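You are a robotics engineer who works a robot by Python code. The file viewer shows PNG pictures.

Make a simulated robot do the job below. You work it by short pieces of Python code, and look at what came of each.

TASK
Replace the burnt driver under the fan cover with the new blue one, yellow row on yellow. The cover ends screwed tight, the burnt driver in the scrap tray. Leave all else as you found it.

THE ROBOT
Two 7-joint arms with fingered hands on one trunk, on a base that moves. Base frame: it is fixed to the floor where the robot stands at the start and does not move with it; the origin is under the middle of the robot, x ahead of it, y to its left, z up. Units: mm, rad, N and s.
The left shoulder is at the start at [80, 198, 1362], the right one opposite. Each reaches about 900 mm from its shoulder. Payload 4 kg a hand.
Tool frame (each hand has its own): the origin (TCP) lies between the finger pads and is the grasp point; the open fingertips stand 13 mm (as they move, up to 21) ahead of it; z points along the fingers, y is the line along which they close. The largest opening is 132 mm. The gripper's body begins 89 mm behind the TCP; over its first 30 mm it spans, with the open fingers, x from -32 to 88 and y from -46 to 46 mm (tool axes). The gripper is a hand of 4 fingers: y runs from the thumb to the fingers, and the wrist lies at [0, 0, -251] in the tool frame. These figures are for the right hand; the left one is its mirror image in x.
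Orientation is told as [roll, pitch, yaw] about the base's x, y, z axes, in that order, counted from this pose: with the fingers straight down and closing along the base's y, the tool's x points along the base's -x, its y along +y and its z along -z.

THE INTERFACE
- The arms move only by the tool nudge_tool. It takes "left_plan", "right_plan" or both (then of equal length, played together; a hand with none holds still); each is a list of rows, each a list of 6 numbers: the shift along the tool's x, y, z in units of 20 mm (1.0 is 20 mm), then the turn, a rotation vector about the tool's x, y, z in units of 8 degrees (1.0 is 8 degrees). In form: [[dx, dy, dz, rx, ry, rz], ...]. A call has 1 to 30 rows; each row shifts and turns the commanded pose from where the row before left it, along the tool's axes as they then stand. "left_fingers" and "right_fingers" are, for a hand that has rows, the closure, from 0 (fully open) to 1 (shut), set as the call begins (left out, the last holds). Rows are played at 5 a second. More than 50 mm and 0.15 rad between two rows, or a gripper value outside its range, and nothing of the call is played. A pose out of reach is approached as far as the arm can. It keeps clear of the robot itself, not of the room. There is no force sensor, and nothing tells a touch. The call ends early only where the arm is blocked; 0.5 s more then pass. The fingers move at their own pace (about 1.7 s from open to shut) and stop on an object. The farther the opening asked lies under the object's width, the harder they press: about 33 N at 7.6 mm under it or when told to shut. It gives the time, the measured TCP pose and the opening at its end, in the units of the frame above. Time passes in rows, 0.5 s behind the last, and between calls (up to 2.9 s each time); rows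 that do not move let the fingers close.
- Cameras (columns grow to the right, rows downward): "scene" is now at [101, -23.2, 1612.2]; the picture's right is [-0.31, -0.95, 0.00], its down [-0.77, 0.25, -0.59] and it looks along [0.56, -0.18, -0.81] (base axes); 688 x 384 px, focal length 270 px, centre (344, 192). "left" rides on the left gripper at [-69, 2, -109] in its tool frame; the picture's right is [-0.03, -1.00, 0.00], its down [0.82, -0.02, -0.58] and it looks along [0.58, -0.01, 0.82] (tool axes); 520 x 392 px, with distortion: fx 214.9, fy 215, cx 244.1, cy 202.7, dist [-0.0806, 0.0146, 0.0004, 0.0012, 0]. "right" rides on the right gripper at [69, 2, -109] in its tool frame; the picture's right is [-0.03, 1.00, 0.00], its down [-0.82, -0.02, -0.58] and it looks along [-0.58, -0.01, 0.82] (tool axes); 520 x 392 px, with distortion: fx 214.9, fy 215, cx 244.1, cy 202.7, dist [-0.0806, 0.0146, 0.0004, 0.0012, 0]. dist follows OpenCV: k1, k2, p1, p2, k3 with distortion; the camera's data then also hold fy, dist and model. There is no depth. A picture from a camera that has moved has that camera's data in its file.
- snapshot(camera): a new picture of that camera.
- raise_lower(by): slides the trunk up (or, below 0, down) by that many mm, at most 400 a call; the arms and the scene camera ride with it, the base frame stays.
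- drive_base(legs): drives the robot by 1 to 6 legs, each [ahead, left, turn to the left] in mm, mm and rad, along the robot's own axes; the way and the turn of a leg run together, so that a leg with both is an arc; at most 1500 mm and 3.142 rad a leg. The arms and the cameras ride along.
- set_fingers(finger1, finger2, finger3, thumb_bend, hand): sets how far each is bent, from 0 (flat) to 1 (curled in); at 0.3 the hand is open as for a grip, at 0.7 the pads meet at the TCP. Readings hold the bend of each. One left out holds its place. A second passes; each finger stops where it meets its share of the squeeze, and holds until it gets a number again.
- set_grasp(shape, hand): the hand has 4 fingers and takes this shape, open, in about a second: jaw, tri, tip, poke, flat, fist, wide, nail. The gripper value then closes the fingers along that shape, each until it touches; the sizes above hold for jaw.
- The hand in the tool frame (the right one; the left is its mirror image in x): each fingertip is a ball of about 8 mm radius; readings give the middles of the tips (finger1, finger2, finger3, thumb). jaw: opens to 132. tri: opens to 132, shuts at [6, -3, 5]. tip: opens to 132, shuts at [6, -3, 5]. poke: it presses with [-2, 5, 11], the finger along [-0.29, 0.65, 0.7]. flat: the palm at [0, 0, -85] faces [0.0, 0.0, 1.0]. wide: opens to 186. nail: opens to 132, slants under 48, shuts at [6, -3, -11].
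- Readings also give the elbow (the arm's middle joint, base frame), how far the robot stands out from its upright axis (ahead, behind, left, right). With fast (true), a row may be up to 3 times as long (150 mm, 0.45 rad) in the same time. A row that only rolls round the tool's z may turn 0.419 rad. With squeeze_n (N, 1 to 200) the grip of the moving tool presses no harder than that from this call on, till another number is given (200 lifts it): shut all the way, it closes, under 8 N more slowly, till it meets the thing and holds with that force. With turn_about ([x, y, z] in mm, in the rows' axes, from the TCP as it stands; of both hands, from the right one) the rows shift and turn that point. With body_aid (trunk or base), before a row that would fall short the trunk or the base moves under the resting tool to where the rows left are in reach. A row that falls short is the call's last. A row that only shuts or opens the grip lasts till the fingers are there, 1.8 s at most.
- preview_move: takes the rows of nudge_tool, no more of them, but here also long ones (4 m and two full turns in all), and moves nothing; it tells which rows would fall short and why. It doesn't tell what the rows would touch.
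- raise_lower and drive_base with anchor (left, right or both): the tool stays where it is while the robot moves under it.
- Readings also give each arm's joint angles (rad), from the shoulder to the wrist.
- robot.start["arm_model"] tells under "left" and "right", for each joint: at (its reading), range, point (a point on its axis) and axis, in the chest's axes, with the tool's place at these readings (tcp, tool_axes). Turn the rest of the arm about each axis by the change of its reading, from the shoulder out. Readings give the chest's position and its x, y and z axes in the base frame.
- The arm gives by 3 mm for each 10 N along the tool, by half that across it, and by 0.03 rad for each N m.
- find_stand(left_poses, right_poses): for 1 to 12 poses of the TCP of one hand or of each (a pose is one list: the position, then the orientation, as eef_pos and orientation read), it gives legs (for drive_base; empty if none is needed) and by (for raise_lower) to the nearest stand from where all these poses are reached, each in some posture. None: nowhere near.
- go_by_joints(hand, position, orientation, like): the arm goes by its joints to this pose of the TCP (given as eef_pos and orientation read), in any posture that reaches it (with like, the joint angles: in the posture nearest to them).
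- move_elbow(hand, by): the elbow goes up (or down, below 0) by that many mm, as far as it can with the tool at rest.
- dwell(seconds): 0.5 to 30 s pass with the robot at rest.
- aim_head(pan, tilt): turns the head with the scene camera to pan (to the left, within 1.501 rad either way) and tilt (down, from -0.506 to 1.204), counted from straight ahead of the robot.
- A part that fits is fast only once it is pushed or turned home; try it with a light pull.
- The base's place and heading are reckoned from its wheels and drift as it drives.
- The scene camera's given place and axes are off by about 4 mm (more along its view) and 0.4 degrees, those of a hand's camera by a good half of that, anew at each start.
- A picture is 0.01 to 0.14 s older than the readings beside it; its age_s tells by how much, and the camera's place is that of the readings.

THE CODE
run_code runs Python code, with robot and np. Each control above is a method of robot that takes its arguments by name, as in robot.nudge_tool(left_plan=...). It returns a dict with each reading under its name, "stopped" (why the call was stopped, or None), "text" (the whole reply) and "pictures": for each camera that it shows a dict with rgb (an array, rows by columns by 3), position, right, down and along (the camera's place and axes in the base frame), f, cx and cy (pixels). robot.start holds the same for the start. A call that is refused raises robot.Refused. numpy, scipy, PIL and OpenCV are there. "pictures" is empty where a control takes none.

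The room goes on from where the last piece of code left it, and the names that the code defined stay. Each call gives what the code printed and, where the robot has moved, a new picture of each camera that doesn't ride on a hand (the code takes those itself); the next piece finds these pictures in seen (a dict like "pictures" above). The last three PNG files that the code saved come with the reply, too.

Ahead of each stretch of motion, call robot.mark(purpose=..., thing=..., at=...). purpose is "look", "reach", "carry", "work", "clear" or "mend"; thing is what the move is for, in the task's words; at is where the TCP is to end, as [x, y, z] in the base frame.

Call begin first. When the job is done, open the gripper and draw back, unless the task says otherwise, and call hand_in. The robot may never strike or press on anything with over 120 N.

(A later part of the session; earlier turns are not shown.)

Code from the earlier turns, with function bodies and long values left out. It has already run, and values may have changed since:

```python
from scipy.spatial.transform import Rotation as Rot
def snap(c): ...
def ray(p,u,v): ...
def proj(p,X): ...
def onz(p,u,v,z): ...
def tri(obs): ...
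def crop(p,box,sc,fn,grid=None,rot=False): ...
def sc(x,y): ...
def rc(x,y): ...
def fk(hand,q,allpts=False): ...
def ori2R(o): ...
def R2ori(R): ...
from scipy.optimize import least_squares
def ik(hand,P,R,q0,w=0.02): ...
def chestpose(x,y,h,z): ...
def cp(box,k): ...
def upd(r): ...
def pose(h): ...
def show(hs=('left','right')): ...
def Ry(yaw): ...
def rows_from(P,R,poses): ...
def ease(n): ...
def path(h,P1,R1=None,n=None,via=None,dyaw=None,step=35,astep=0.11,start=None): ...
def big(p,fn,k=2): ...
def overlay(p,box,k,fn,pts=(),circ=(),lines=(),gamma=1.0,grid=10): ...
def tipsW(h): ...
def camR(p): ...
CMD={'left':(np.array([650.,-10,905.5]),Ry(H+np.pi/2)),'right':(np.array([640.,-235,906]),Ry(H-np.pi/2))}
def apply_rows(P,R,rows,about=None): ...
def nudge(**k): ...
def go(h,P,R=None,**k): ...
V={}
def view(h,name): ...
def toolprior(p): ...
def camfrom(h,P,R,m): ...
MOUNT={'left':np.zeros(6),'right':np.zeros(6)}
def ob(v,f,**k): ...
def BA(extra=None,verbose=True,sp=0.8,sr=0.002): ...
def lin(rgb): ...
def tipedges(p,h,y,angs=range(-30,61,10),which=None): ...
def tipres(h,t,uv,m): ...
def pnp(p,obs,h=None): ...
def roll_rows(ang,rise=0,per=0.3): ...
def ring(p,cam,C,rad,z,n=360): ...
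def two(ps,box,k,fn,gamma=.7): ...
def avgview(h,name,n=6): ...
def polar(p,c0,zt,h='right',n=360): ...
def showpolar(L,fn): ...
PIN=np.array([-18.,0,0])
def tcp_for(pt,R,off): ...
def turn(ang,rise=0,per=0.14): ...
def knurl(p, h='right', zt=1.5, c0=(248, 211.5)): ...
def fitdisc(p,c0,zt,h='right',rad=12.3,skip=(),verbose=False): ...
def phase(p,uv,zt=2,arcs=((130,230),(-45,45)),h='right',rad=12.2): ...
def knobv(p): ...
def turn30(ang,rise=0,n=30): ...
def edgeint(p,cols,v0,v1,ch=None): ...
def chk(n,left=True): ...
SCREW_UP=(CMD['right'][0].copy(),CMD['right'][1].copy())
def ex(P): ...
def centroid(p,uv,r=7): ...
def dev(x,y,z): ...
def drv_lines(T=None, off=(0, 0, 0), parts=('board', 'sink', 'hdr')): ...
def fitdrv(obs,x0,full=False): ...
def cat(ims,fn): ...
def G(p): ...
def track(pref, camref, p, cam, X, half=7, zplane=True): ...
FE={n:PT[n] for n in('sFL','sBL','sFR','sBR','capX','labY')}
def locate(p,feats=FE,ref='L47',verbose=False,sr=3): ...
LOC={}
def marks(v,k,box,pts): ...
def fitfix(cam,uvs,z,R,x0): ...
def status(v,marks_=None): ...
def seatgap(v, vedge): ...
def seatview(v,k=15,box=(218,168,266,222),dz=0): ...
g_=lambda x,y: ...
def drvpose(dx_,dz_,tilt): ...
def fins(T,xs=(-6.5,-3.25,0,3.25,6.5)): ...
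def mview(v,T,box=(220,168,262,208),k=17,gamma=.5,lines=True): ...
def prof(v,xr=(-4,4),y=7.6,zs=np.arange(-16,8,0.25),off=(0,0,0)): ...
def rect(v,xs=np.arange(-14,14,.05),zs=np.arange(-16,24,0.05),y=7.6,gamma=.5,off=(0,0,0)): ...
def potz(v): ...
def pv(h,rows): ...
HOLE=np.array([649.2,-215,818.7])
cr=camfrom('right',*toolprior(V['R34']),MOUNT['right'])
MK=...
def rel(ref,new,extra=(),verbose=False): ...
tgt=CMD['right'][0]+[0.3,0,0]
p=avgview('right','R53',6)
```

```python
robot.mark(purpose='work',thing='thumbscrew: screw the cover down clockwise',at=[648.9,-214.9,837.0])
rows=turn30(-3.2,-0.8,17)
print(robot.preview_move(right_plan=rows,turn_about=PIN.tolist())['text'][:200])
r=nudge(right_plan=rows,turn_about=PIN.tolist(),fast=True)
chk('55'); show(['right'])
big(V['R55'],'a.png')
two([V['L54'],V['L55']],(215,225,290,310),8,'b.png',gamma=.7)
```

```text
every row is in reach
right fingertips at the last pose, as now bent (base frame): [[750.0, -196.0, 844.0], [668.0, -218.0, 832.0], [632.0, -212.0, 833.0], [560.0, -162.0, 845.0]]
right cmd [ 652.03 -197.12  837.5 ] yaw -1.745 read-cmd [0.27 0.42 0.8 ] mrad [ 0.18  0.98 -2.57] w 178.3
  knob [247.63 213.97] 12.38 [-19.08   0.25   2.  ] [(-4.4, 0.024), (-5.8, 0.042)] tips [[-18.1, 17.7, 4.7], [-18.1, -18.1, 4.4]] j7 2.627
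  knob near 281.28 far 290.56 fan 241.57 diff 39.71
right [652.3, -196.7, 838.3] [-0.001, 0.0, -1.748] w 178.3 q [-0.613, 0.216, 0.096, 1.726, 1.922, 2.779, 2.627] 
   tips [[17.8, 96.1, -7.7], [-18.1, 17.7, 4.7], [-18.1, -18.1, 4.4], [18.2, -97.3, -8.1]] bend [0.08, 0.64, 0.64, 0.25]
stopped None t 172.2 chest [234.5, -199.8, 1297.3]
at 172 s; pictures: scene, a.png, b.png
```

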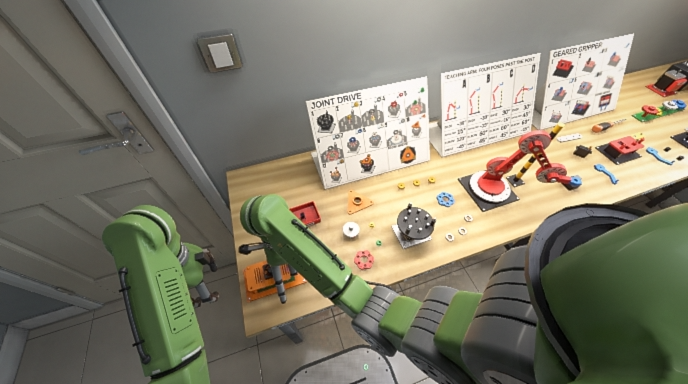

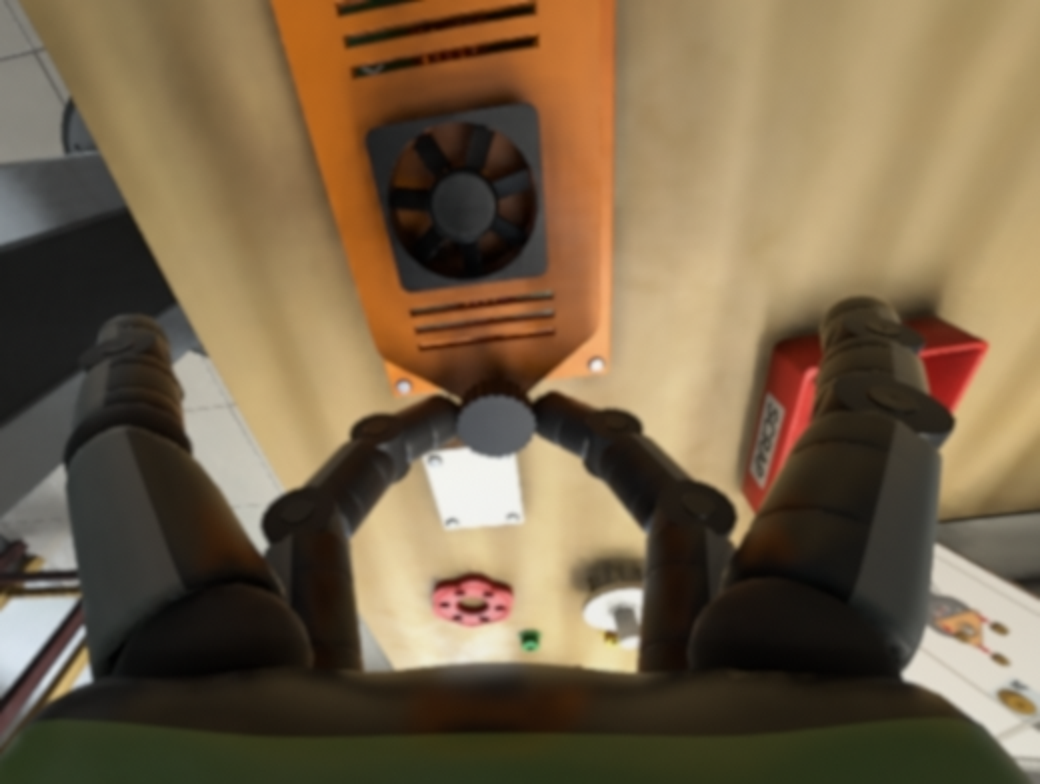

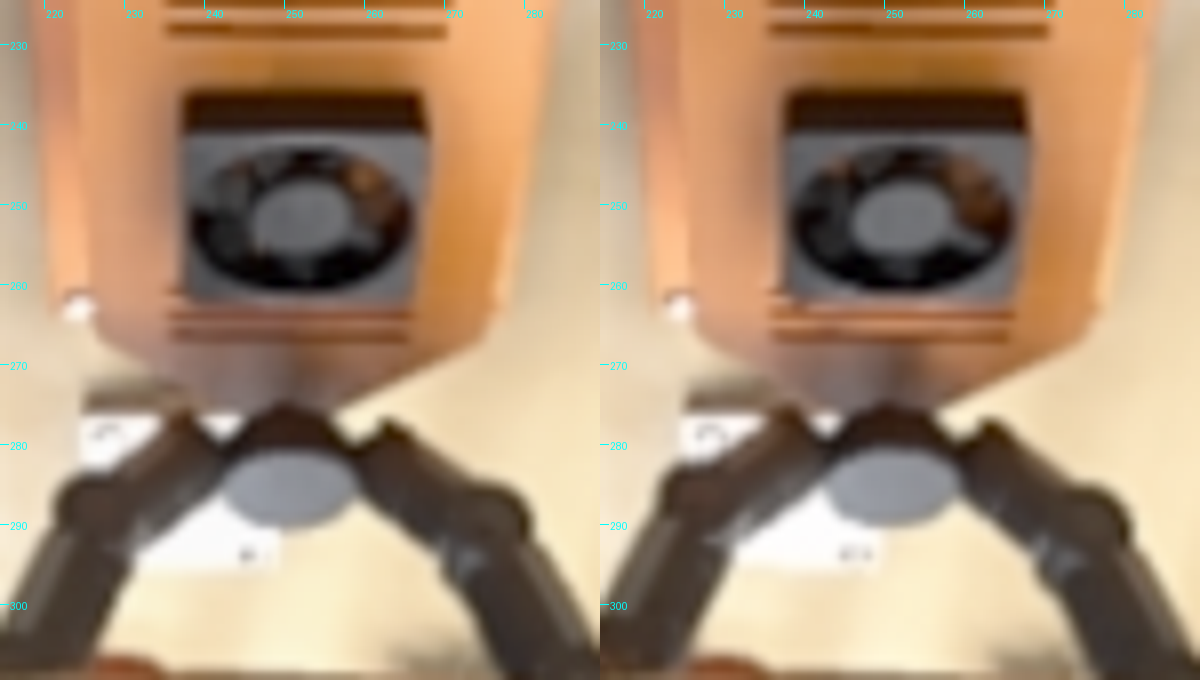

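```python
def fing(b):
    return upd(robot.set_fingers(finger2=b,finger3=b,hand='right'))
def back(ang=5.9,rise=0.5,n=18):
    return nudge(right_plan=turn30(ang,rise,n),turn_about=PIN.tolist(),fast=True)
def stroke(ang=5.9,sink=0.68,n=26):
    return nudge(right_plan=turn30(-ang,-sink,n),turn_about=PIN.tolist(),fast=True)
fing(0.595); chk('56')
back(5.9,0.5); chk('57',left=False); show(['right'])
two([V['R56'],V['R57']],(200,170,300,250),7,'a.png',gamma=.7)
```

```text
knob [246.44 214.43] 12.49 [-19.44  -0.52   2.  ] [(-5.3, 0.035), (-5.3, 0.04)] tips [[-17.5, 26.9, 4.7], [-17.8, -25.9, 5.4]] j7 2.628
  knob near 281.39 far 290.61 fan 241.60 diff 39.78
right cmd [ 658.43 -199.58  838.  ] yaw -2.129 read-cmd [ 1.07  0.28 -1.8 ] mrad [ 0.32 -1.38  3.61] w 177.4
  knob [246.1  215.24] 12.47 [-20.09  -0.74   2.  ] [(3.6, 0.019), (3.0, 0.039)] tips [[-18.7, 25.7, 4.4], [-17.8, -25.9, 5.4]] j7 -2.901
right [659.5, -199.3, 836.2] [0.001, 0.001, -2.125] w 177.4 q [-0.599, -0.243, 1.1, 0.955, 2.316, 2.278, -2.901] 
   tips [[17.8, 96.1, -7.7], [-18.7, 25.7, 4.4], [-17.8, -25.9, 5.4], [17.8, -95.9, -8.1]] bend [0.08, 0.59, 0.59, 0.31]
stopped None t 177.5 chest [234.8, -200.0, 1297.3]
at 177 s; pictures: scene, a.png
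```

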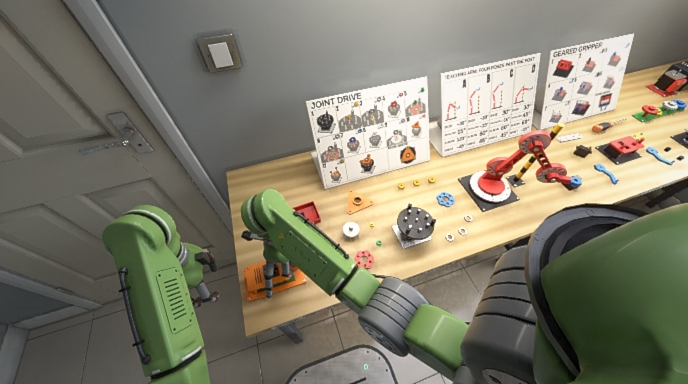

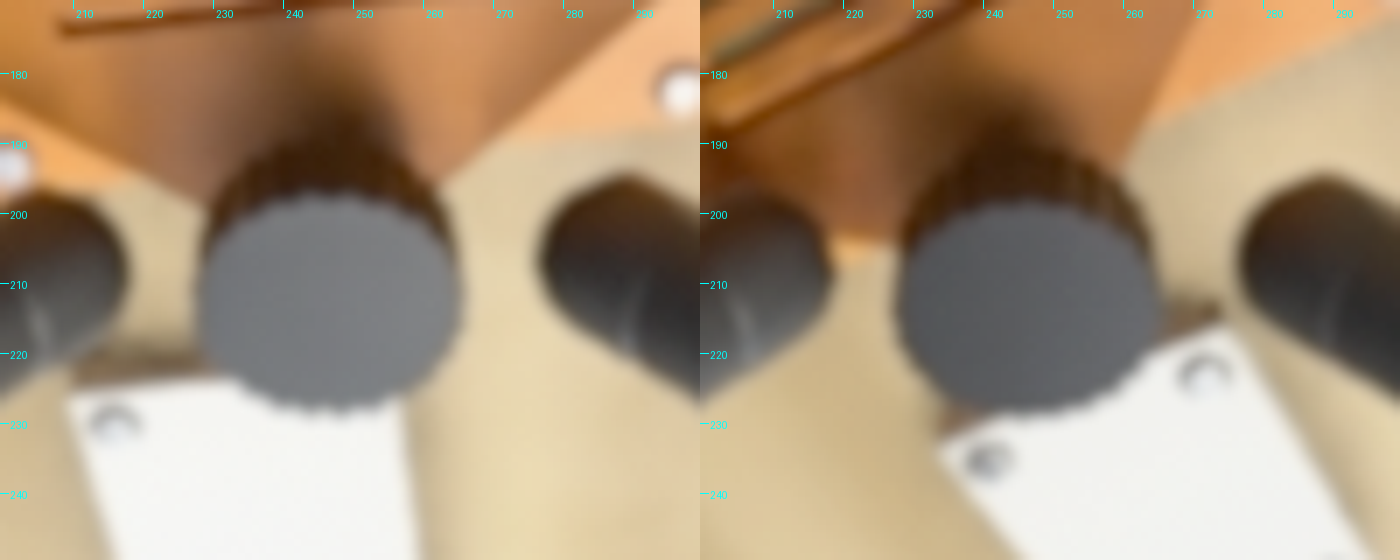

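```python
fing(0.645); chk('58',left=False)
stroke(5.9,0.6); chk('59')
two([V['R58'],V['R59']],(200,170,300,250),7,'a.png',gamma=.7)
```

```text
knob [247.59 215.36] 12.46 [-20.21   0.21   2.  ] [(3.4, 0.023), (2.0, 0.039)] tips [[-17.9, 18.9, 5.0], [-17.6, -18.1, 5.3]] j7 -2.896
right cmd [ 652.03 -197.12  837.4 ] yaw -1.745 read-cmd [ 0.37  0.62 -0.3 ] mrad [-0.93  6.26  1.42] w 179.2
  knob [246.69 214.44] 12.38 [-19.45  -0.35   2.  ] [(-3.5, 0.027), (-5.0, 0.038)] tips [[-18.4, 19.1, 3.9], [-17.5, -18.4, 4.8]] j7 2.621
  knob near 281.07 far 290.45 fan 241.62 diff 39.44
at 184 s; pictures: scene, a.png
```

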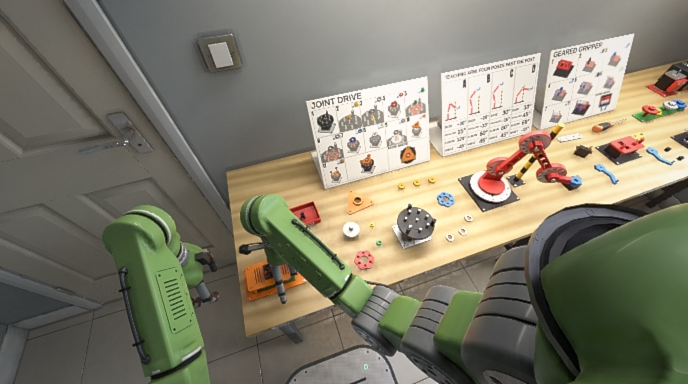

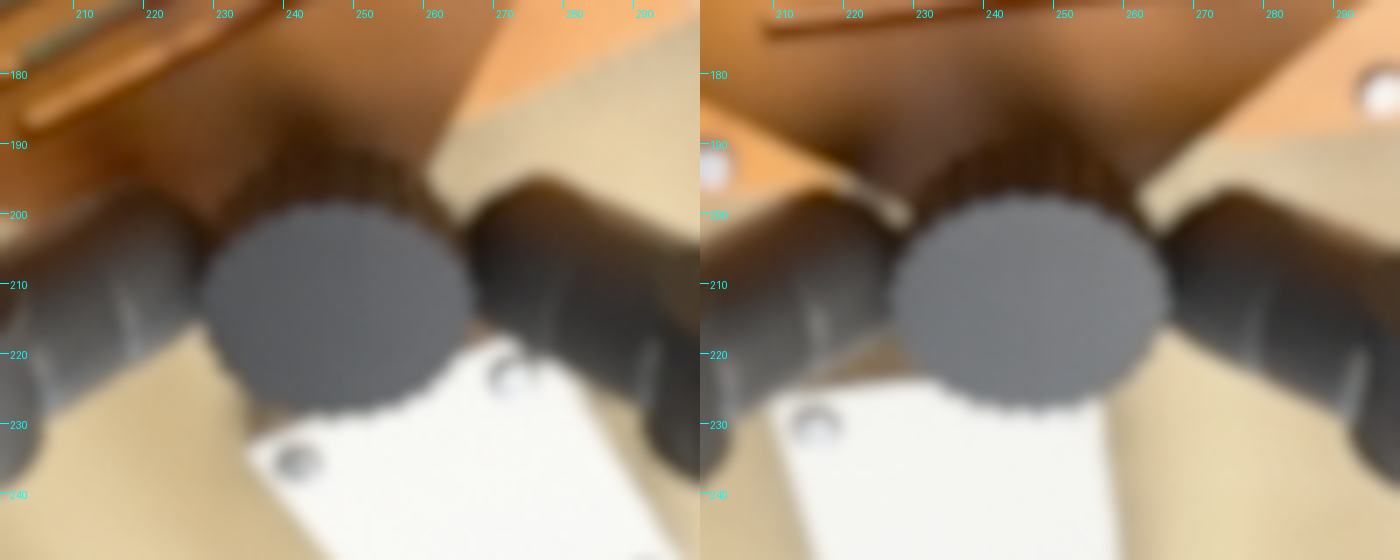

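```python
def knobz(ref,new,marks):
    pr,pn=V[ref],V[new]
    Pr,Rr=toolprior(pr); cr=camfrom('right',Pr,Rr,MOUNT['right'])
    Pn,Rn=toolprior(pn); cn=camfrom('right',Pn,Rn,MOUNT['right'])
    ob=[]
    for X in marks:
        uv,q=track(pr,cr,pn,cn,np.array(X),half=5)
        if q>.85: ob.append((X,uv))
    X=np.array([o[0] for o in ob]);uv=np.array([o[1] for o in ob])
    def f(d):
        c=camfrom('right',Pn+d[:3],Rot.from_rotvec(d[3:]/1000).as_matrix()@Rn,MOUNT['right'])
        return np.r_[((proj(c,X)-uv)/0.15).ravel(),d[:3]/3,d[3:]/3]
    r=least_squares(f,np.zeros(6),loss='soft_l1'); d=r.x
    c=camfrom('right',Pn+d[:3],Rot.from_rotvec(d[3:]/1000).as_matrix()@Rn,MOUNT['right'])
    sk=[(25,75),(285,335)]
    u0=fitdisc(pr,(247,211),2,skip=sk)[0]; u1=fitdisc(pn,(247,211),2,skip=sk)[0]
    K=onz(cr,*u0,837.5); t=Rr[:,1]
    s=least_squares(lambda a:proj(c,K+[0,0,a[0]]+a[1]*t)[0]-u1,[0,0.]).x
    print(ref,new,'n',len(ob),'hand shift',Pn+d[:3]-Pr,'rot',Rot.from_matrix(Rot.from_rotvec(d[3:]/1000).as_matrix()@Rn@Rr.T).as_rotvec()*1000,'knob dz,side',s,'rms %.2f'%np.sqrt(np.mean((r.fun[:-6]*.15)**2)))
    return s
c55=camfrom('right',*toolprior(V['R55']),MOUNT['right'])
MK2=[FE['sFR'],FE['sBR']]+[onz(c55,u,v,828.5) for u,v in[(185,66),(266,54),(203,143),(272,137)]]+[onz(c55,u,v,818.7) for u,v in[(207,156),(276,148),(210,174),(276,166),(178,36),(267,20)]]+[onz(c55,u,v,782) for u,v in[(218,230),(226,260),(257,258)]]
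knobz('R55','R56',MK2);knobz('R55','R59',MK2);knobz('R56','R59',MK2)
cat([overlay(V[v],(238,270,266,296),16,None,gamma=.7,grid=5) for v in['L55','L56','L59']],'a.png')
for v in['L54','L55','L56','L59']: print(v,np.round(V[v]['avg'][276:294,250:253].mean((1,2)),0))
```

```text
R55 R56 n 15 hand shift [ 0.5  -0.42 -0.52] rot [ 2.65 -1.07  2.73] knob dz,side [ 0.27 -0.14] rms 0.23
R55 R59 n 15 hand shift [ 0.13 -0.2  -0.98] rot [ 0.58 -2.47  4.  ] knob dz,side [-0.32 -0.36] rms 0.23
R56 R59 n 15 hand shift [-0.3   0.26 -0.42] rot [-2.22 -0.41  1.91] knob dz,side [-0.61 -0.15] rms 0.23
L54 [ 18.  15.  17.  17.  20.  57. 108. 116. 116. 117. 119. 120. 120. 118. 125. 174. 214. 216.]
L55 [ 16.  14.  16.  17.  33.  77. 118. 122. 122. 122. 123. 123. 123. 118. 137. 206. 221. 220.]
L56 [ 19.  17.  18.  19.  30.  71. 117. 122. 120. 120. 120. 122. 122. 118. 133. 197. 215. 213.]
L59 [ 16.  14.  15.  16.  40.  87. 115. 116. 116. 116. 116. 117. 117. 112. 134. 204. 211. 208.]
at 184 s; pictures: a.png
```

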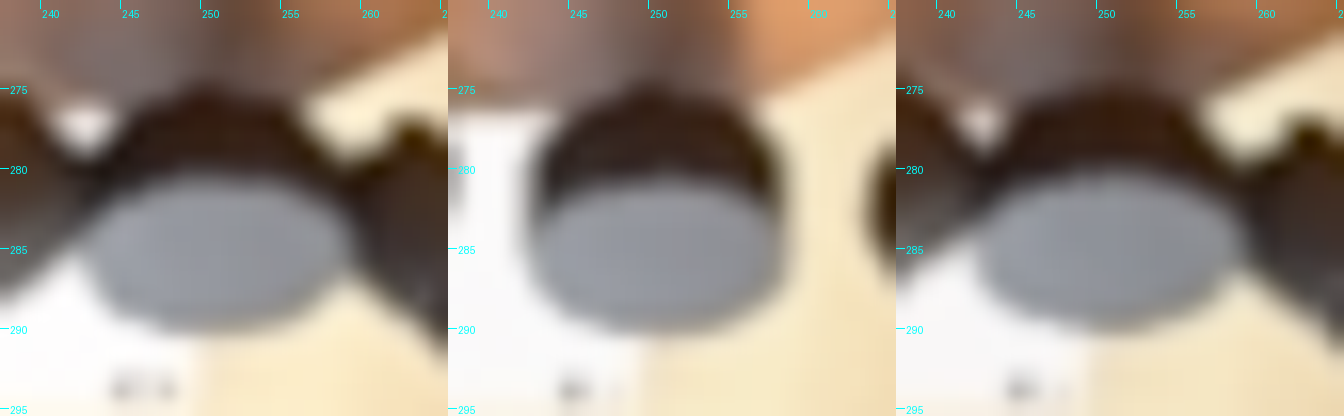

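```python
fing(0.595); chk('60'); knobz('R56','R60',MK2)
back(5.9,0.7)
fing(0.645); chk('61',left=False)
stroke(5.9,0.65); chk('62'); knobz('R59','R62',MK2)
two([V['R61'],V['R62']],(200,170,300,250),7,'a.png',gamma=.7)
```

```text
knob [246.36 213.93] 12.4 [-19.03  -0.56   2.  ] [(-4.2, 0.026), (-4.1, 0.037)] tips [[-18.3, 27.0, 5.0], [-17.4, -26.3, 4.9]] j7 2.618
  knob near 281.00 far 290.29 fan 241.62 diff 39.37
R56 R60 n 15 hand shift [-0.44  0.18  0.08] rot [-2.49 -3.59  3.38] knob dz,side [-0.53 -0.45] rms 0.13
right cmd [ 658.43 -199.58  838.1 ] yaw -2.129 read-cmd [-0.03 -0.02 -1.9 ] mrad [-5.1   3.15  8.61] w 177.4
  knob [247.64 212.83] 12.28 [-18.16   0.28   2.  ] [(5.0, 0.018), (3.7, 0.04)] tips [[-18.0, 18.2, 5.9], [-17.7, -17.9, 5.5]] j7 -2.906
right cmd [ 652.03 -197.12  837.45] yaw -1.745 read-cmd [ 0.37  0.02 -0.55] mrad [-0.13  5.1   4.43] w 178.6
  knob [246.46 212.81] 12.27 [-18.13  -0.47   2.  ] [(2.6, 0.015), (2.7, 0.037)] tips [[-18.0, 18.2, 5.9], [-18.1, -20.3, 5.9]] j7 2.613
  knob near 280.44 far 289.84 fan 241.64 diff 38.80
R59 R62 n 15 hand shift [-0.43 -0.25  0.36] rot [-1.74 -3.2   4.28] knob dz,side [-0.87 -0.43] rms 0.18
at 196 s; pictures: scene, a.png
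```

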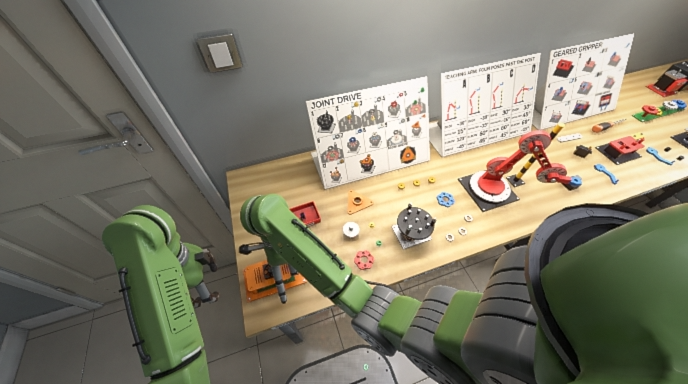

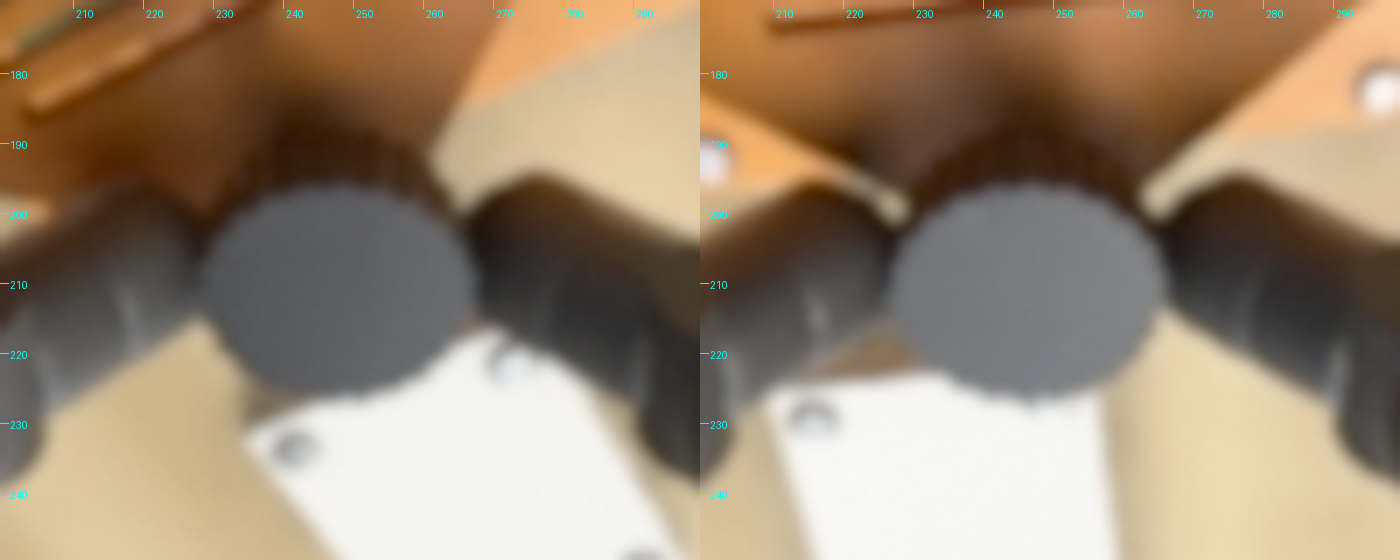

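```python
fing(0.595); chk('63'); knobz('R60','R63',MK2)
back(5.9,0.1)
fing(0.645); chk('64',left=False)
stroke(5.9,0.65); chk('65'); knobz('R62','R65',MK2)
two([V['R64'],V['R65']],(200,170,300,250),7,'a.png',gamma=.7)
```

```text
knob [246.51 212.7 ] 12.29 [-18.04  -0.44   2.  ] [(2.0, 0.016), (3.4, 0.033)] tips [[-17.4, 27.5, 5.5], [-17.9, -27.2, 5.4]] j7 2.611
  knob near 280.53 far 290.04 fan 241.62 diff 38.91
R60 R63 n 15 hand shift [-0.58 -0.14  0.3 ] rot [-0.03 -5.05  4.28] knob dz,side [-0.65 -0.36] rms 0.17
right cmd [ 658.43 -199.58  837.55] yaw -2.129 read-cmd [1.67 0.58 0.45] mrad [ 0.2   2.23 10.61] w 177.9
  knob [246.95 212.94] 12.27 [-18.24  -0.16   2.  ] [(-3.3, 0.014), (-3.6, 0.04)] tips [[-18.1, 17.8, 5.4], [-18.5, -19.2, 4.3]] j7 -2.911
right cmd [ 652.03 -197.12  836.9 ] yaw -1.745 read-cmd [0.87 0.62 1.3 ] mrad [-0.47  3.13  5.43] w 179.0
  knob [247.08 213.28] 12.18 [-18.52  -0.09   2.  ] [(-4.7, 0.012), (-7.3, 0.037)] tips [[-18.0, 18.4, 5.9], [-18.0, -18.9, 5.5]] j7 2.615
  knob near 280.33 far 289.73 fan 241.63 diff 38.70
R62 R65 n 15 hand shift [-0.23  0.8   0.16] rot [-0.71 -0.82  1.17] knob dz,side [-0.29  0.04] rms 0.14
at 209 s; pictures: scene, a.png
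```

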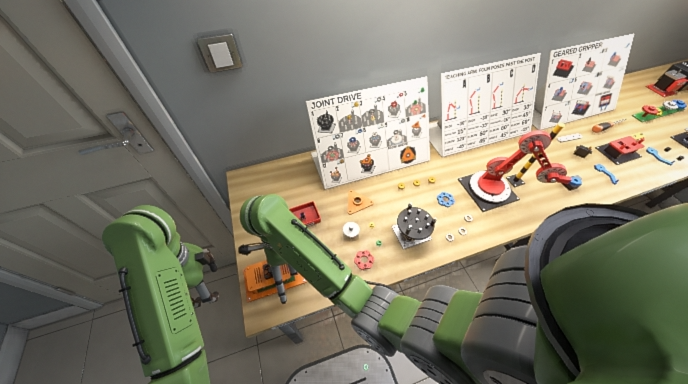

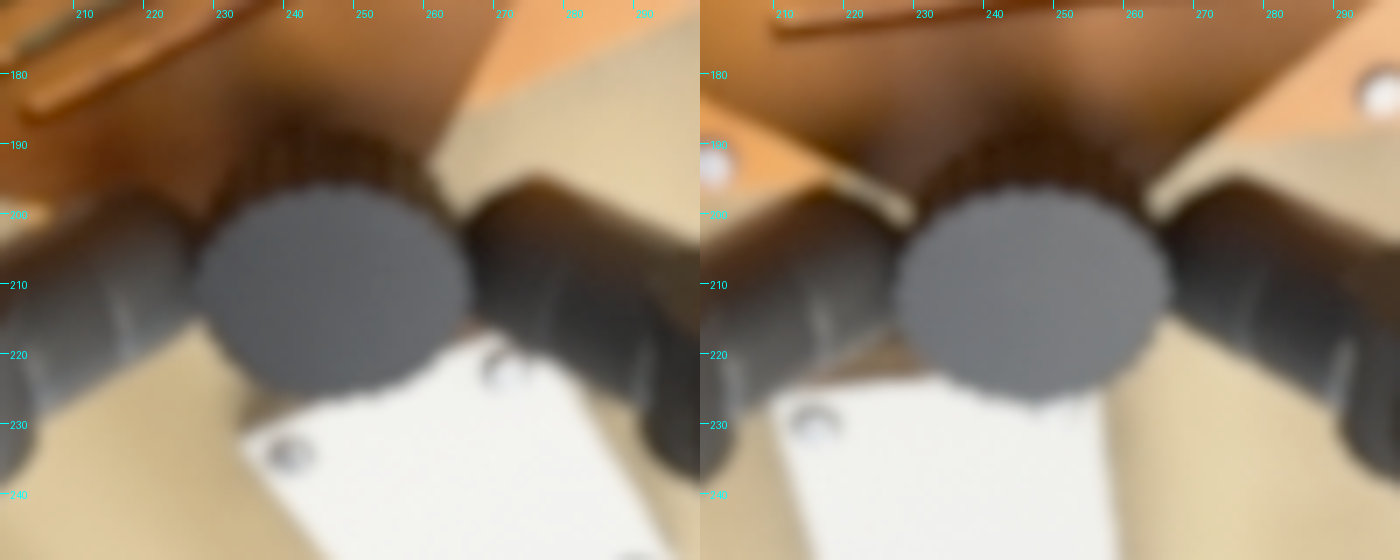

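```python
fing(0.595); chk('66'); knobz('R63','R66',MK2); knobz('R56','R66',MK2)
for v in V:
    if v[0]=='L' and v[1:3].isdigit() and int(v[1:3])<=34 and abs(V[v]['cmd'][0][1]+10)<1:
        p=V[v]
        try: print(v,'near %.2f far %.2f fan %.2f'%(edgeint(p,(248,254),277,283,2),edgeint(p,(251,254),286,292,0),edgeint(p,(239,244),238,243,2)))
        except Exception as e: print(v,e)
```

```text
knob [247.12 213.27] 12.27 [-18.51  -0.06   2.  ] [(-5.8, 0.011), (-7.1, 0.04)] tips [[-17.7, 26.7, 5.3], [-17.8, -27.7, 4.8]] j7 2.613
  knob near 280.33 far 289.71 fan 241.62 diff 38.71
R63 R66 n 15 hand shift [-0.31  0.72 -0.28] rot [-2.14  0.19 -0.19] knob dz,side [-0.48 -0.06] rms 0.17
R56 R66 n 15 hand shift [-1.34  0.75  0.08] rot [-4.82 -9.38  8.27] knob dz,side [-1.65 -0.83] rms 0.31
L3 near 279.77 far 289.12 fan 241.74
L4 near 279.65 far 289.08 fan 241.76
Traceback (most recent call last):
  File "code123", line 3, in <module>
    if v[0]=='L' and v[1:3].isdigit() and int(v[1:3])<=34 and abs(V[v]['cmd'][0][1]+10)<1:
                                                                  ~~~~^^^^^^^
KeyError: 'cmd'
at 210 s; pictures: scene
```

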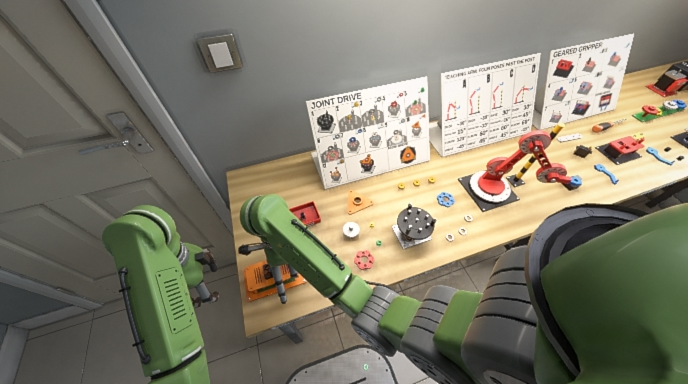

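```python
def kh(v):
    p=V[v]; a,b,c=edgeint(p,(248,254),277,283,2),edgeint(p,(251,254),286,292,0),edgeint(p,(239,244),238,243,2)
    print(v,'near %.2f far %.2f fan %.2f  h %.2f'%(a,b,c,(a+b)/2-c))
for v in ['L3','L4']+['L%d'%i for i in range(20,35)]+['L54','L55','L56','L59','L60','L62','L63','L65','L66']:
    if v in V: kh(v)
two([V['L4'],V['L66']],(215,170,295,300),6,'a.png',gamma=.7)
```

```text
L3 near 279.77 far 289.12 fan 241.74  h 42.70
L4 near 279.65 far 289.08 fan 241.76  h 42.60
L20 near 280.23 far 289.60 fan 241.76  h 43.16
L21 near 280.26 far 289.61 fan 241.86  h 43.08
L22 near 280.49 far 289.96 fan 241.83  h 43.39
L23 near 280.55 far 289.89 fan 241.73  h 43.49
L25 near 280.80 far 290.13 fan 241.72  h 43.74
L26 near 281.13 far 290.45 fan 241.78  h 44.01
L27 near 281.07 far 290.46 fan 241.75  h 44.01
L28 near 281.29 far 290.54 fan 241.72  h 44.19
L29 near 281.32 far 290.62 fan 241.71  h 44.27
L30 near 281.35 far 290.61 fan 241.66  h 44.32
L31 near 281.45 far 290.66 fan 241.76  h 44.29
L32 near 282.30 far 291.31 fan 241.70  h 45.10
L33 near 280.75 far 289.29 fan 241.67  h 43.35
L34 near 278.99 far 287.61 fan 241.64  h 41.66
L54 near 281.54 far 290.81 fan 241.52  h 44.66
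L55 near 281.28 far 290.56 fan 241.57  h 44.35
L56 near 281.39 far 290.61 fan 241.60  h 44.40
L59 near 281.07 far 290.45 fan 241.62  h 44.14
L60 near 281.00 far 290.29 fan 241.62  h 44.02
L62 near 280.44 far 289.84 fan 241.64  h 43.50
L63 near 280.53 far 290.04 fan 241.62  h 43.67
L65 near 280.33 far 289.73 fan 241.63  h 43.40
L66 near 280.33 far 289.71 fan 241.62  h 43.40
at 210 s; pictures: a.png
```

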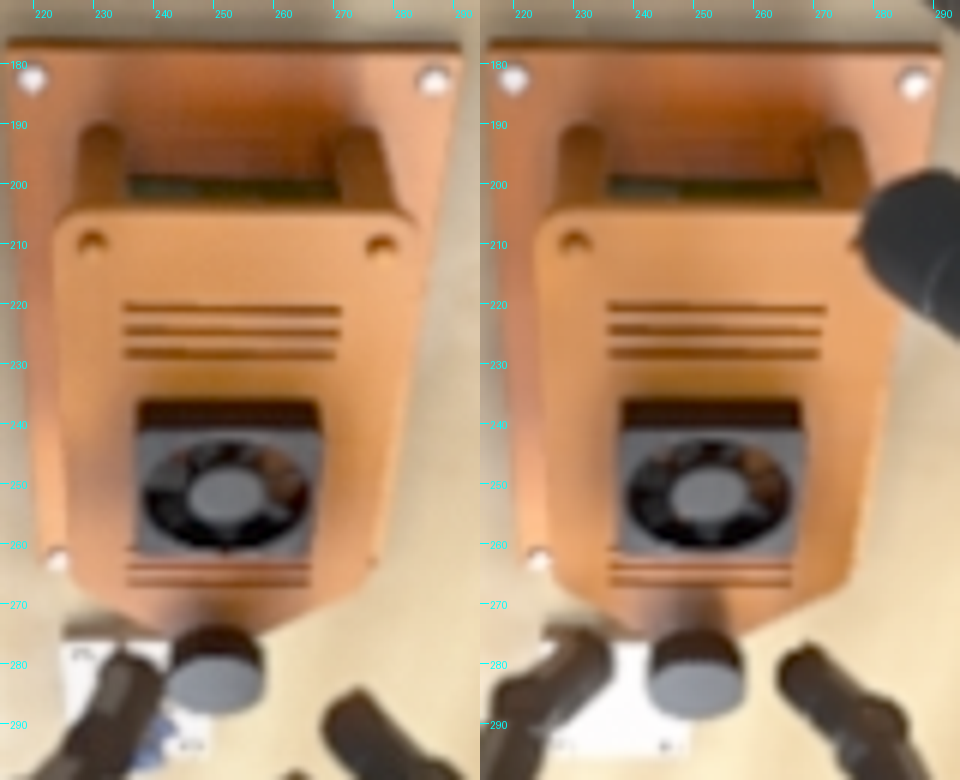

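```python
back(5.9,0.2)
fing(0.645); chk('67',left=False)
stroke(5.9,0.6); chk('68'); knobz('R65','R68',MK2); kh('L68')
two([V['R67'],V['R68']],(200,170,300,250),7,'a.png',gamma=.7)
```

```text
right cmd [ 658.43 -199.58  837.1 ] yaw -2.129 read-cmd [0.57 0.38 0.3 ] mrad [ 2.75  0.66 14.62] w 178.1
  knob [247.29 212.64] 12.24 [-18.01   0.06   2.  ] [(2.3, 0.019), (0.8, 0.037)] tips [[-17.8, 18.8, 5.2], [-17.2, -18.2, 4.4]] j7 -2.911
right cmd [ 652.03 -197.12  836.5 ] yaw -1.745 read-cmd [ 1.37 -0.18  0.8 ] mrad [-0.13  5.1   7.43] w 178.9
  knob [246.62 211.65] 12.12 [-17.2   -0.35   2.  ] [(-3.9, 0.029), (-6.4, 0.034)] tips [[-17.9, 19.2, 6.3], [-17.7, -18.6, 6.8]] j7 2.606
  knob near 279.70 far 289.27 fan 241.65 diff 38.05
R65 R68 n 15 hand shift [ 0.14 -0.43  0.52] rot [1.79 1.34 2.3 ] knob dz,side [-0.65 -0.02] rms 0.12
L68 near 279.70 far 289.27 fan 241.65  h 42.84
at 221 s; pictures: scene, a.png
```

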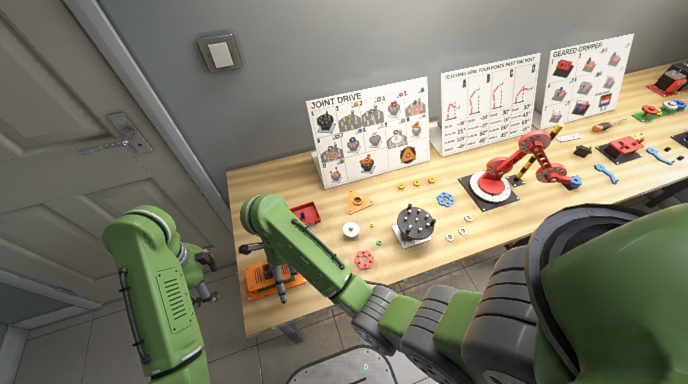

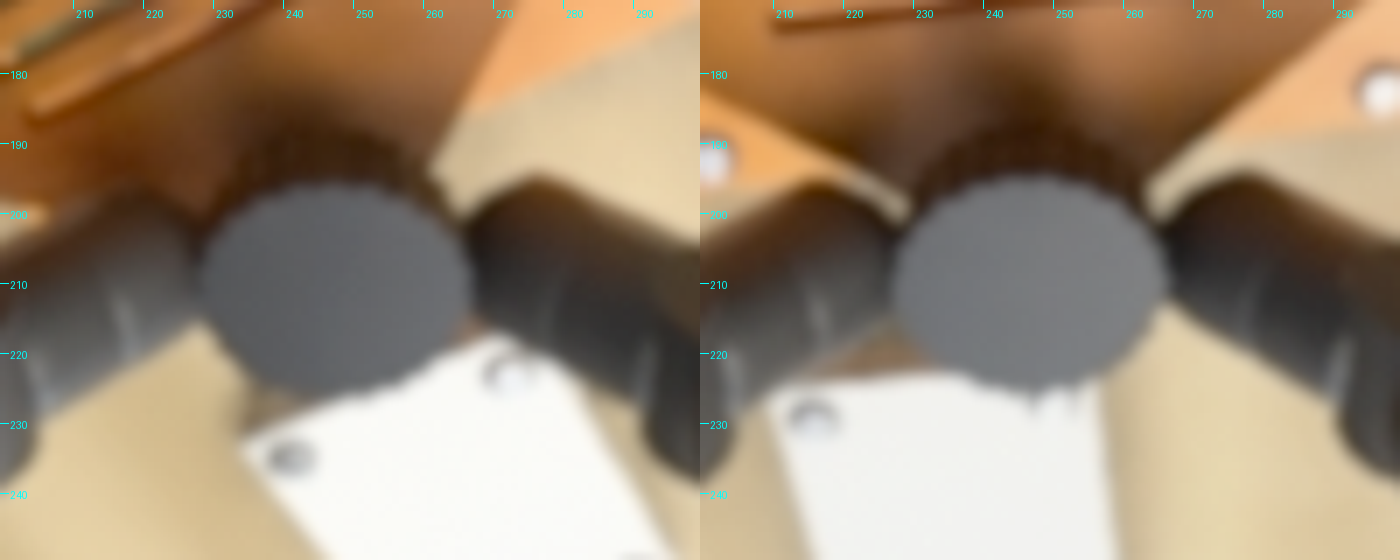

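```python
r=nudge(right_plan=turn(-0.11),turn_about=PIN.tolist())
chk('69'); kh('L69')
two([V['R68'],V['R69']],(220,185,275,235),12,'a.png',gamma=.7)
```

```text
right cmd [ 653.95 -197.57  836.5 ] yaw -1.855 read-cmd [ 0.25 -0.53  0.2 ] mrad [-4.53  2.34  9.43] w 178.9
  knob [246.61 211.35] 12.17 [-16.96  -0.35   2.  ] [(6.5, 0.002), (3.7, 0.033)] tips [[-17.9, 19.2, 6.3], [-17.7, -18.6, 6.8]] j7 2.717
  knob near 279.72 far 289.28 fan 241.63 diff 38.09
L69 near 279.72 far 289.28 fan 241.63  h 42.87
at 221 s; pictures: scene, a.png
```

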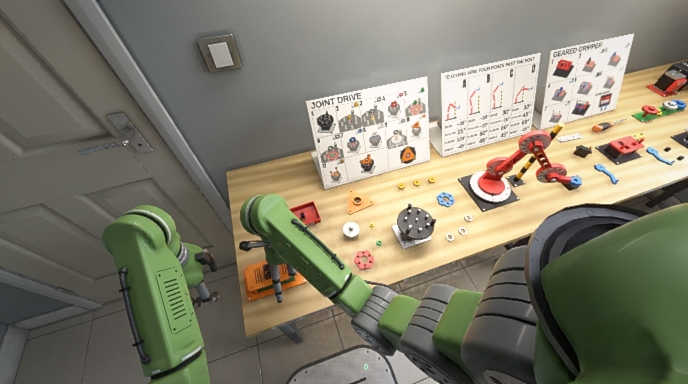

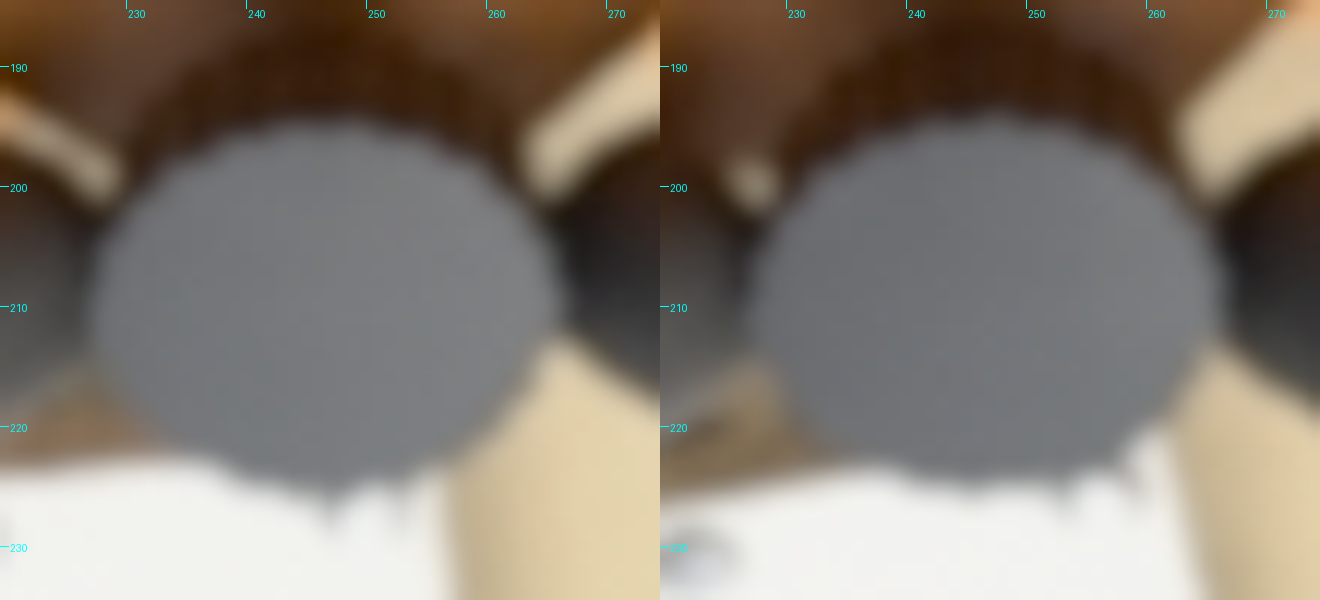

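```python
robot.mark(purpose='work',thing='thumbscrew: tighten firmly',at=[648.9,-214.9,835.7])
fing(0.595); chk('70'); kh('L70')
rows=turn(0.9,-0.8)
r=nudge(right_plan=rows,turn_about=PIN.tolist())
chk('71',left=False)
fing(0.66); chk('72',left=False)
r=nudge(right_plan=turn(-0.2),turn_about=PIN.tolist())
chk('73'); kh('L73')
two([V['R71'],V['R72'],V['R73']],(205,175,290,245),6,'a.png',gamma=.7)
```

```text
knob [246.37 211.84] 12.25 [-17.35  -0.51   2.  ] [(7.4, 0.012), (4.0, 0.042)] tips [[-18.2, 25.2, 6.3], [-18.9, -25.6, 4.7]] j7 2.717
  knob near 279.89 far 289.36 fan 241.67 diff 38.22
L70 near 279.89 far 289.36 fan 241.67  h 42.95
right cmd [ 638.51 -200.15  835.7 ] yaw -0.955 read-cmd [-0.21 -0.25  1.  ] mrad [ 1.74 -2.44 10.43] w 178.0
  knob [247.03 212.17] 12.3 [-17.62  -0.1    2.  ] [(-4.5, 0.025), (-4.5, 0.047)] tips [[-18.2, 25.8, 5.6], [-18.9, -25.6, 4.7]] j7 1.841
  knob [249.53 211.34] 12.15 [-17.     1.49   2.  ] [(-4.8, 0.024), (-4.7, 0.041)] tips [[-17.6, 20.2, 6.0], [-17.4, -16.0, 7.6]] j7 1.84
right cmd [ 641.64 -198.38  835.7 ] yaw -1.155 read-cmd [-2.14 -2.12  1.1 ] mrad [-3.15 -0.3   2.43] w 179.0
  knob [249.48 211.54] 12.12 [-17.16   1.45   2.  ] [(-5.3, 0.023), (-5.3, 0.043)] tips [[-17.6, 20.2, 6.0], [-17.4, -16.0, 7.6]] j7 2.035
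  knob near 279.62 far 288.99 fan 241.99 diff 37.63
L73 near 279.62 far 288.99 fan 241.99  h 42.32
at 227 s; pictures: scene, a.png
```

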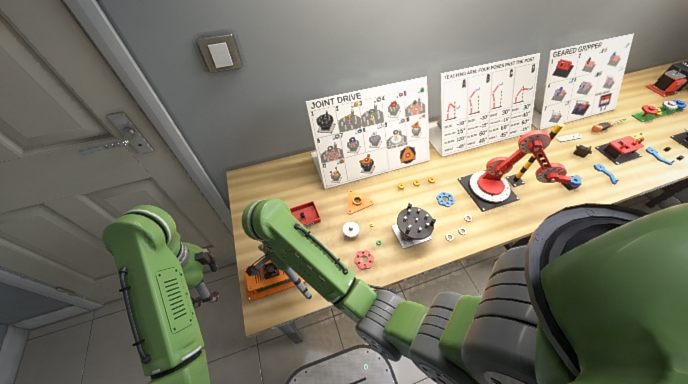

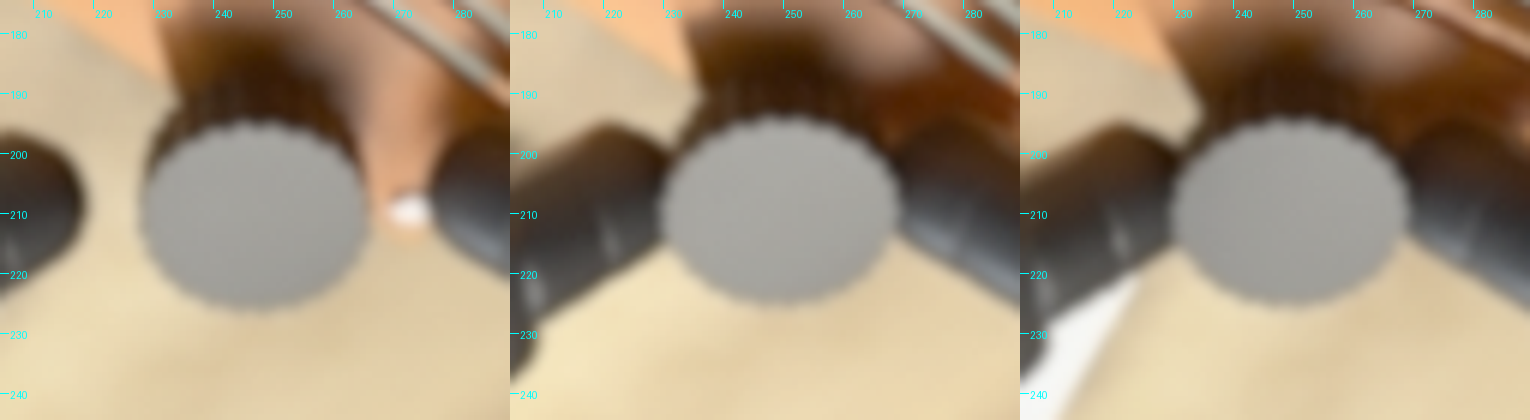

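```python
PIN2=np.array([-18,1.5,0])
rows=turn(-0.39)
for w in rows: w[1]=-1.4/20/len(rows)
r=nudge(right_plan=rows,turn_about=PIN2.tolist())
chk('74'); kh('L74')
two([V['R73'],V['R74']],(205,175,290,245),8,'a.png',gamma=.7)
```

```text
right cmd [ 646.98 -196.68  835.7 ] yaw -1.545 read-cmd [-0.58 -0.52  2.9 ] mrad [-2.94 -2.09 11.43] w 179.0
  knob [250.78 211.87] 12.14 [-17.45   2.27   2.  ] [(-5.5, 0.026), (-4.8, 0.044)] tips [[-17.7, 20.1, 6.9], [-18.2, -14.8, 5.9]] j7 2.416
  knob near 279.75 far 289.19 fan 242.24 diff 37.51
L74 near 279.75 far 289.19 fan 242.24  h 42.23
at 228 s; pictures: scene, a.png
```

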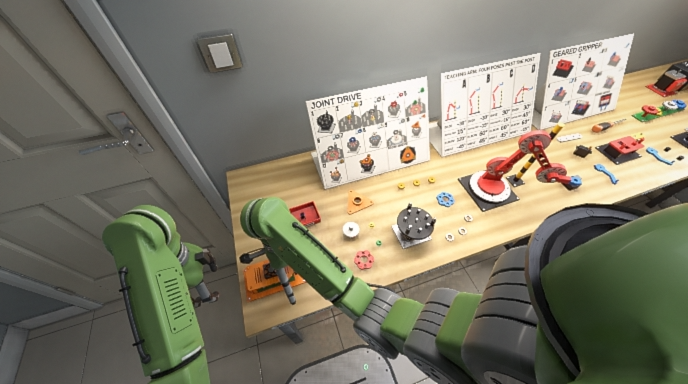

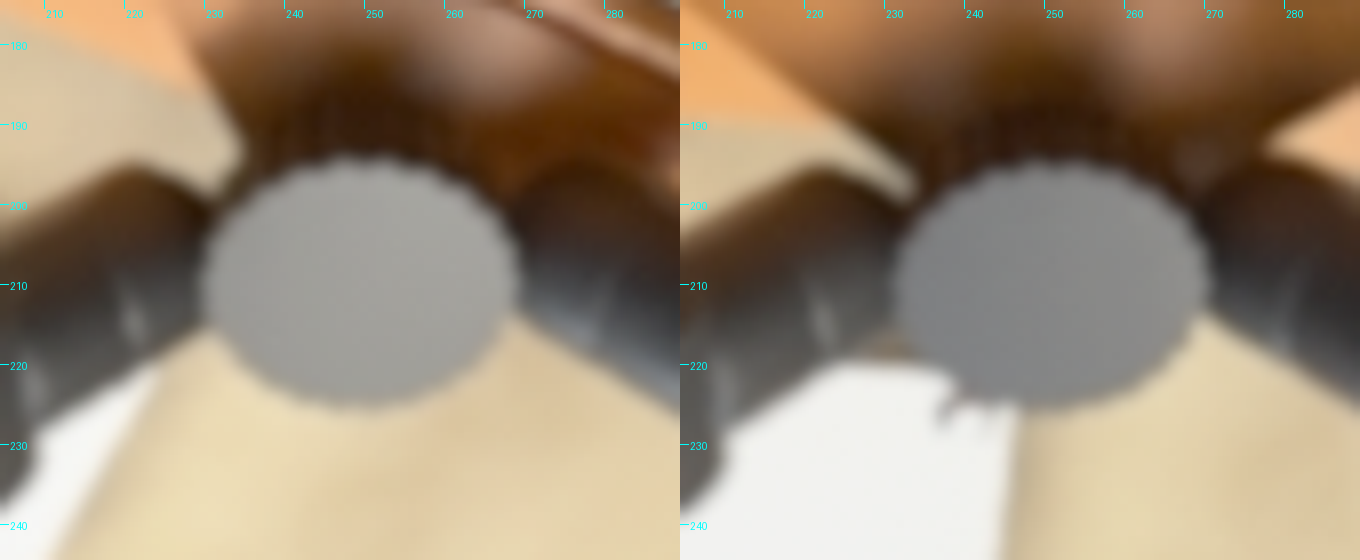

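```python
two([V['L70'],V['L73'],V['L74']],(215,170,295,300),6,'a.png',gamma=.7)
LOC.pop('L74',None);LOC.pop('L73',None)
cL=camfrom('left',*toolprior(V['L70']),MOUNT['left'])
for nm,(u,v,z) in dict(sFL=(220,182.5,783.5),sBL=(286.5,183,783.5),pinF=(230,210,819),slotF=(236,224,818.7),slotB=(271,225,818.7),hub=(252,251.5,828.5),fanFL=(238,241,828.5),fanBL=(268,241.5,828.5),slot6F=(237,265,818.7),slot6B=(265,265,818.7),sFR=(224,262.5,783.5)).items():
    X=onz(cL,u,v,z); print(nm,[np.round(track(V['L70'],cL,V[k],cL,X,half=7)[0]-[u,v],2) for k in['L66','L69','L73','L74']])
```

```text
sFL [array([-0., -0.]), array([ 0.16, -0.14]), array([ 0.35, -0.38]), array([ 0.15, -0.17])]
sBL [array([ 0.01, -0.05]), array([ 0.19, -0.44]), array([ 0.57, -0.71]), array([ 0.24, -0.56])]
pinF [array([0.16, 0.09]), array([ 0.19, -0.19]), array([0.2 , 0.67]), array([0.45, 0.68])]
slotF [array([ 0.01, -0.  ]), array([ 0.12, -0.03]), array([0.13, 4.27]), array([-0.02,  0.82])]
slotB [array([-0.01, -0.01]), array([ 0.12, -0.26]), array([ 0.12, -0.23]), array([-0.07,  0.11])]
hub [array([ 0.04, -0.  ]), array([ 0.28, -0.08]), array([0.48, 0.07]), array([0.49, 0.27])]
fanFL [array([ 0.02, -0.02]), array([ 0.1 , -0.02]), array([0.01, 0.35]), array([0.04, 0.79])]
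fanBL [array([-0.03, -0.04]), array([ 0.1 , -0.12]), array([ 0.42, -0.04]), array([0.13, 0.1 ])]
slot6F [array([-0.02, -0.08]), array([ 0.81, -0.07]), array([0.55, 0.14]), array([0.81, 0.24])]
slot6B [array([ 0.14, -0.  ]), array([-0.34,  0.01]), array([ 0.79, -3.35]), array([ 0.44, -2.75])]
sFR [array([-0.02,  0.02]), array([-0.03,  0.  ]), array([ 0.42, -0.2 ]), array([-0.  ,  0.01])]
at 228 s; pictures: a.png
```

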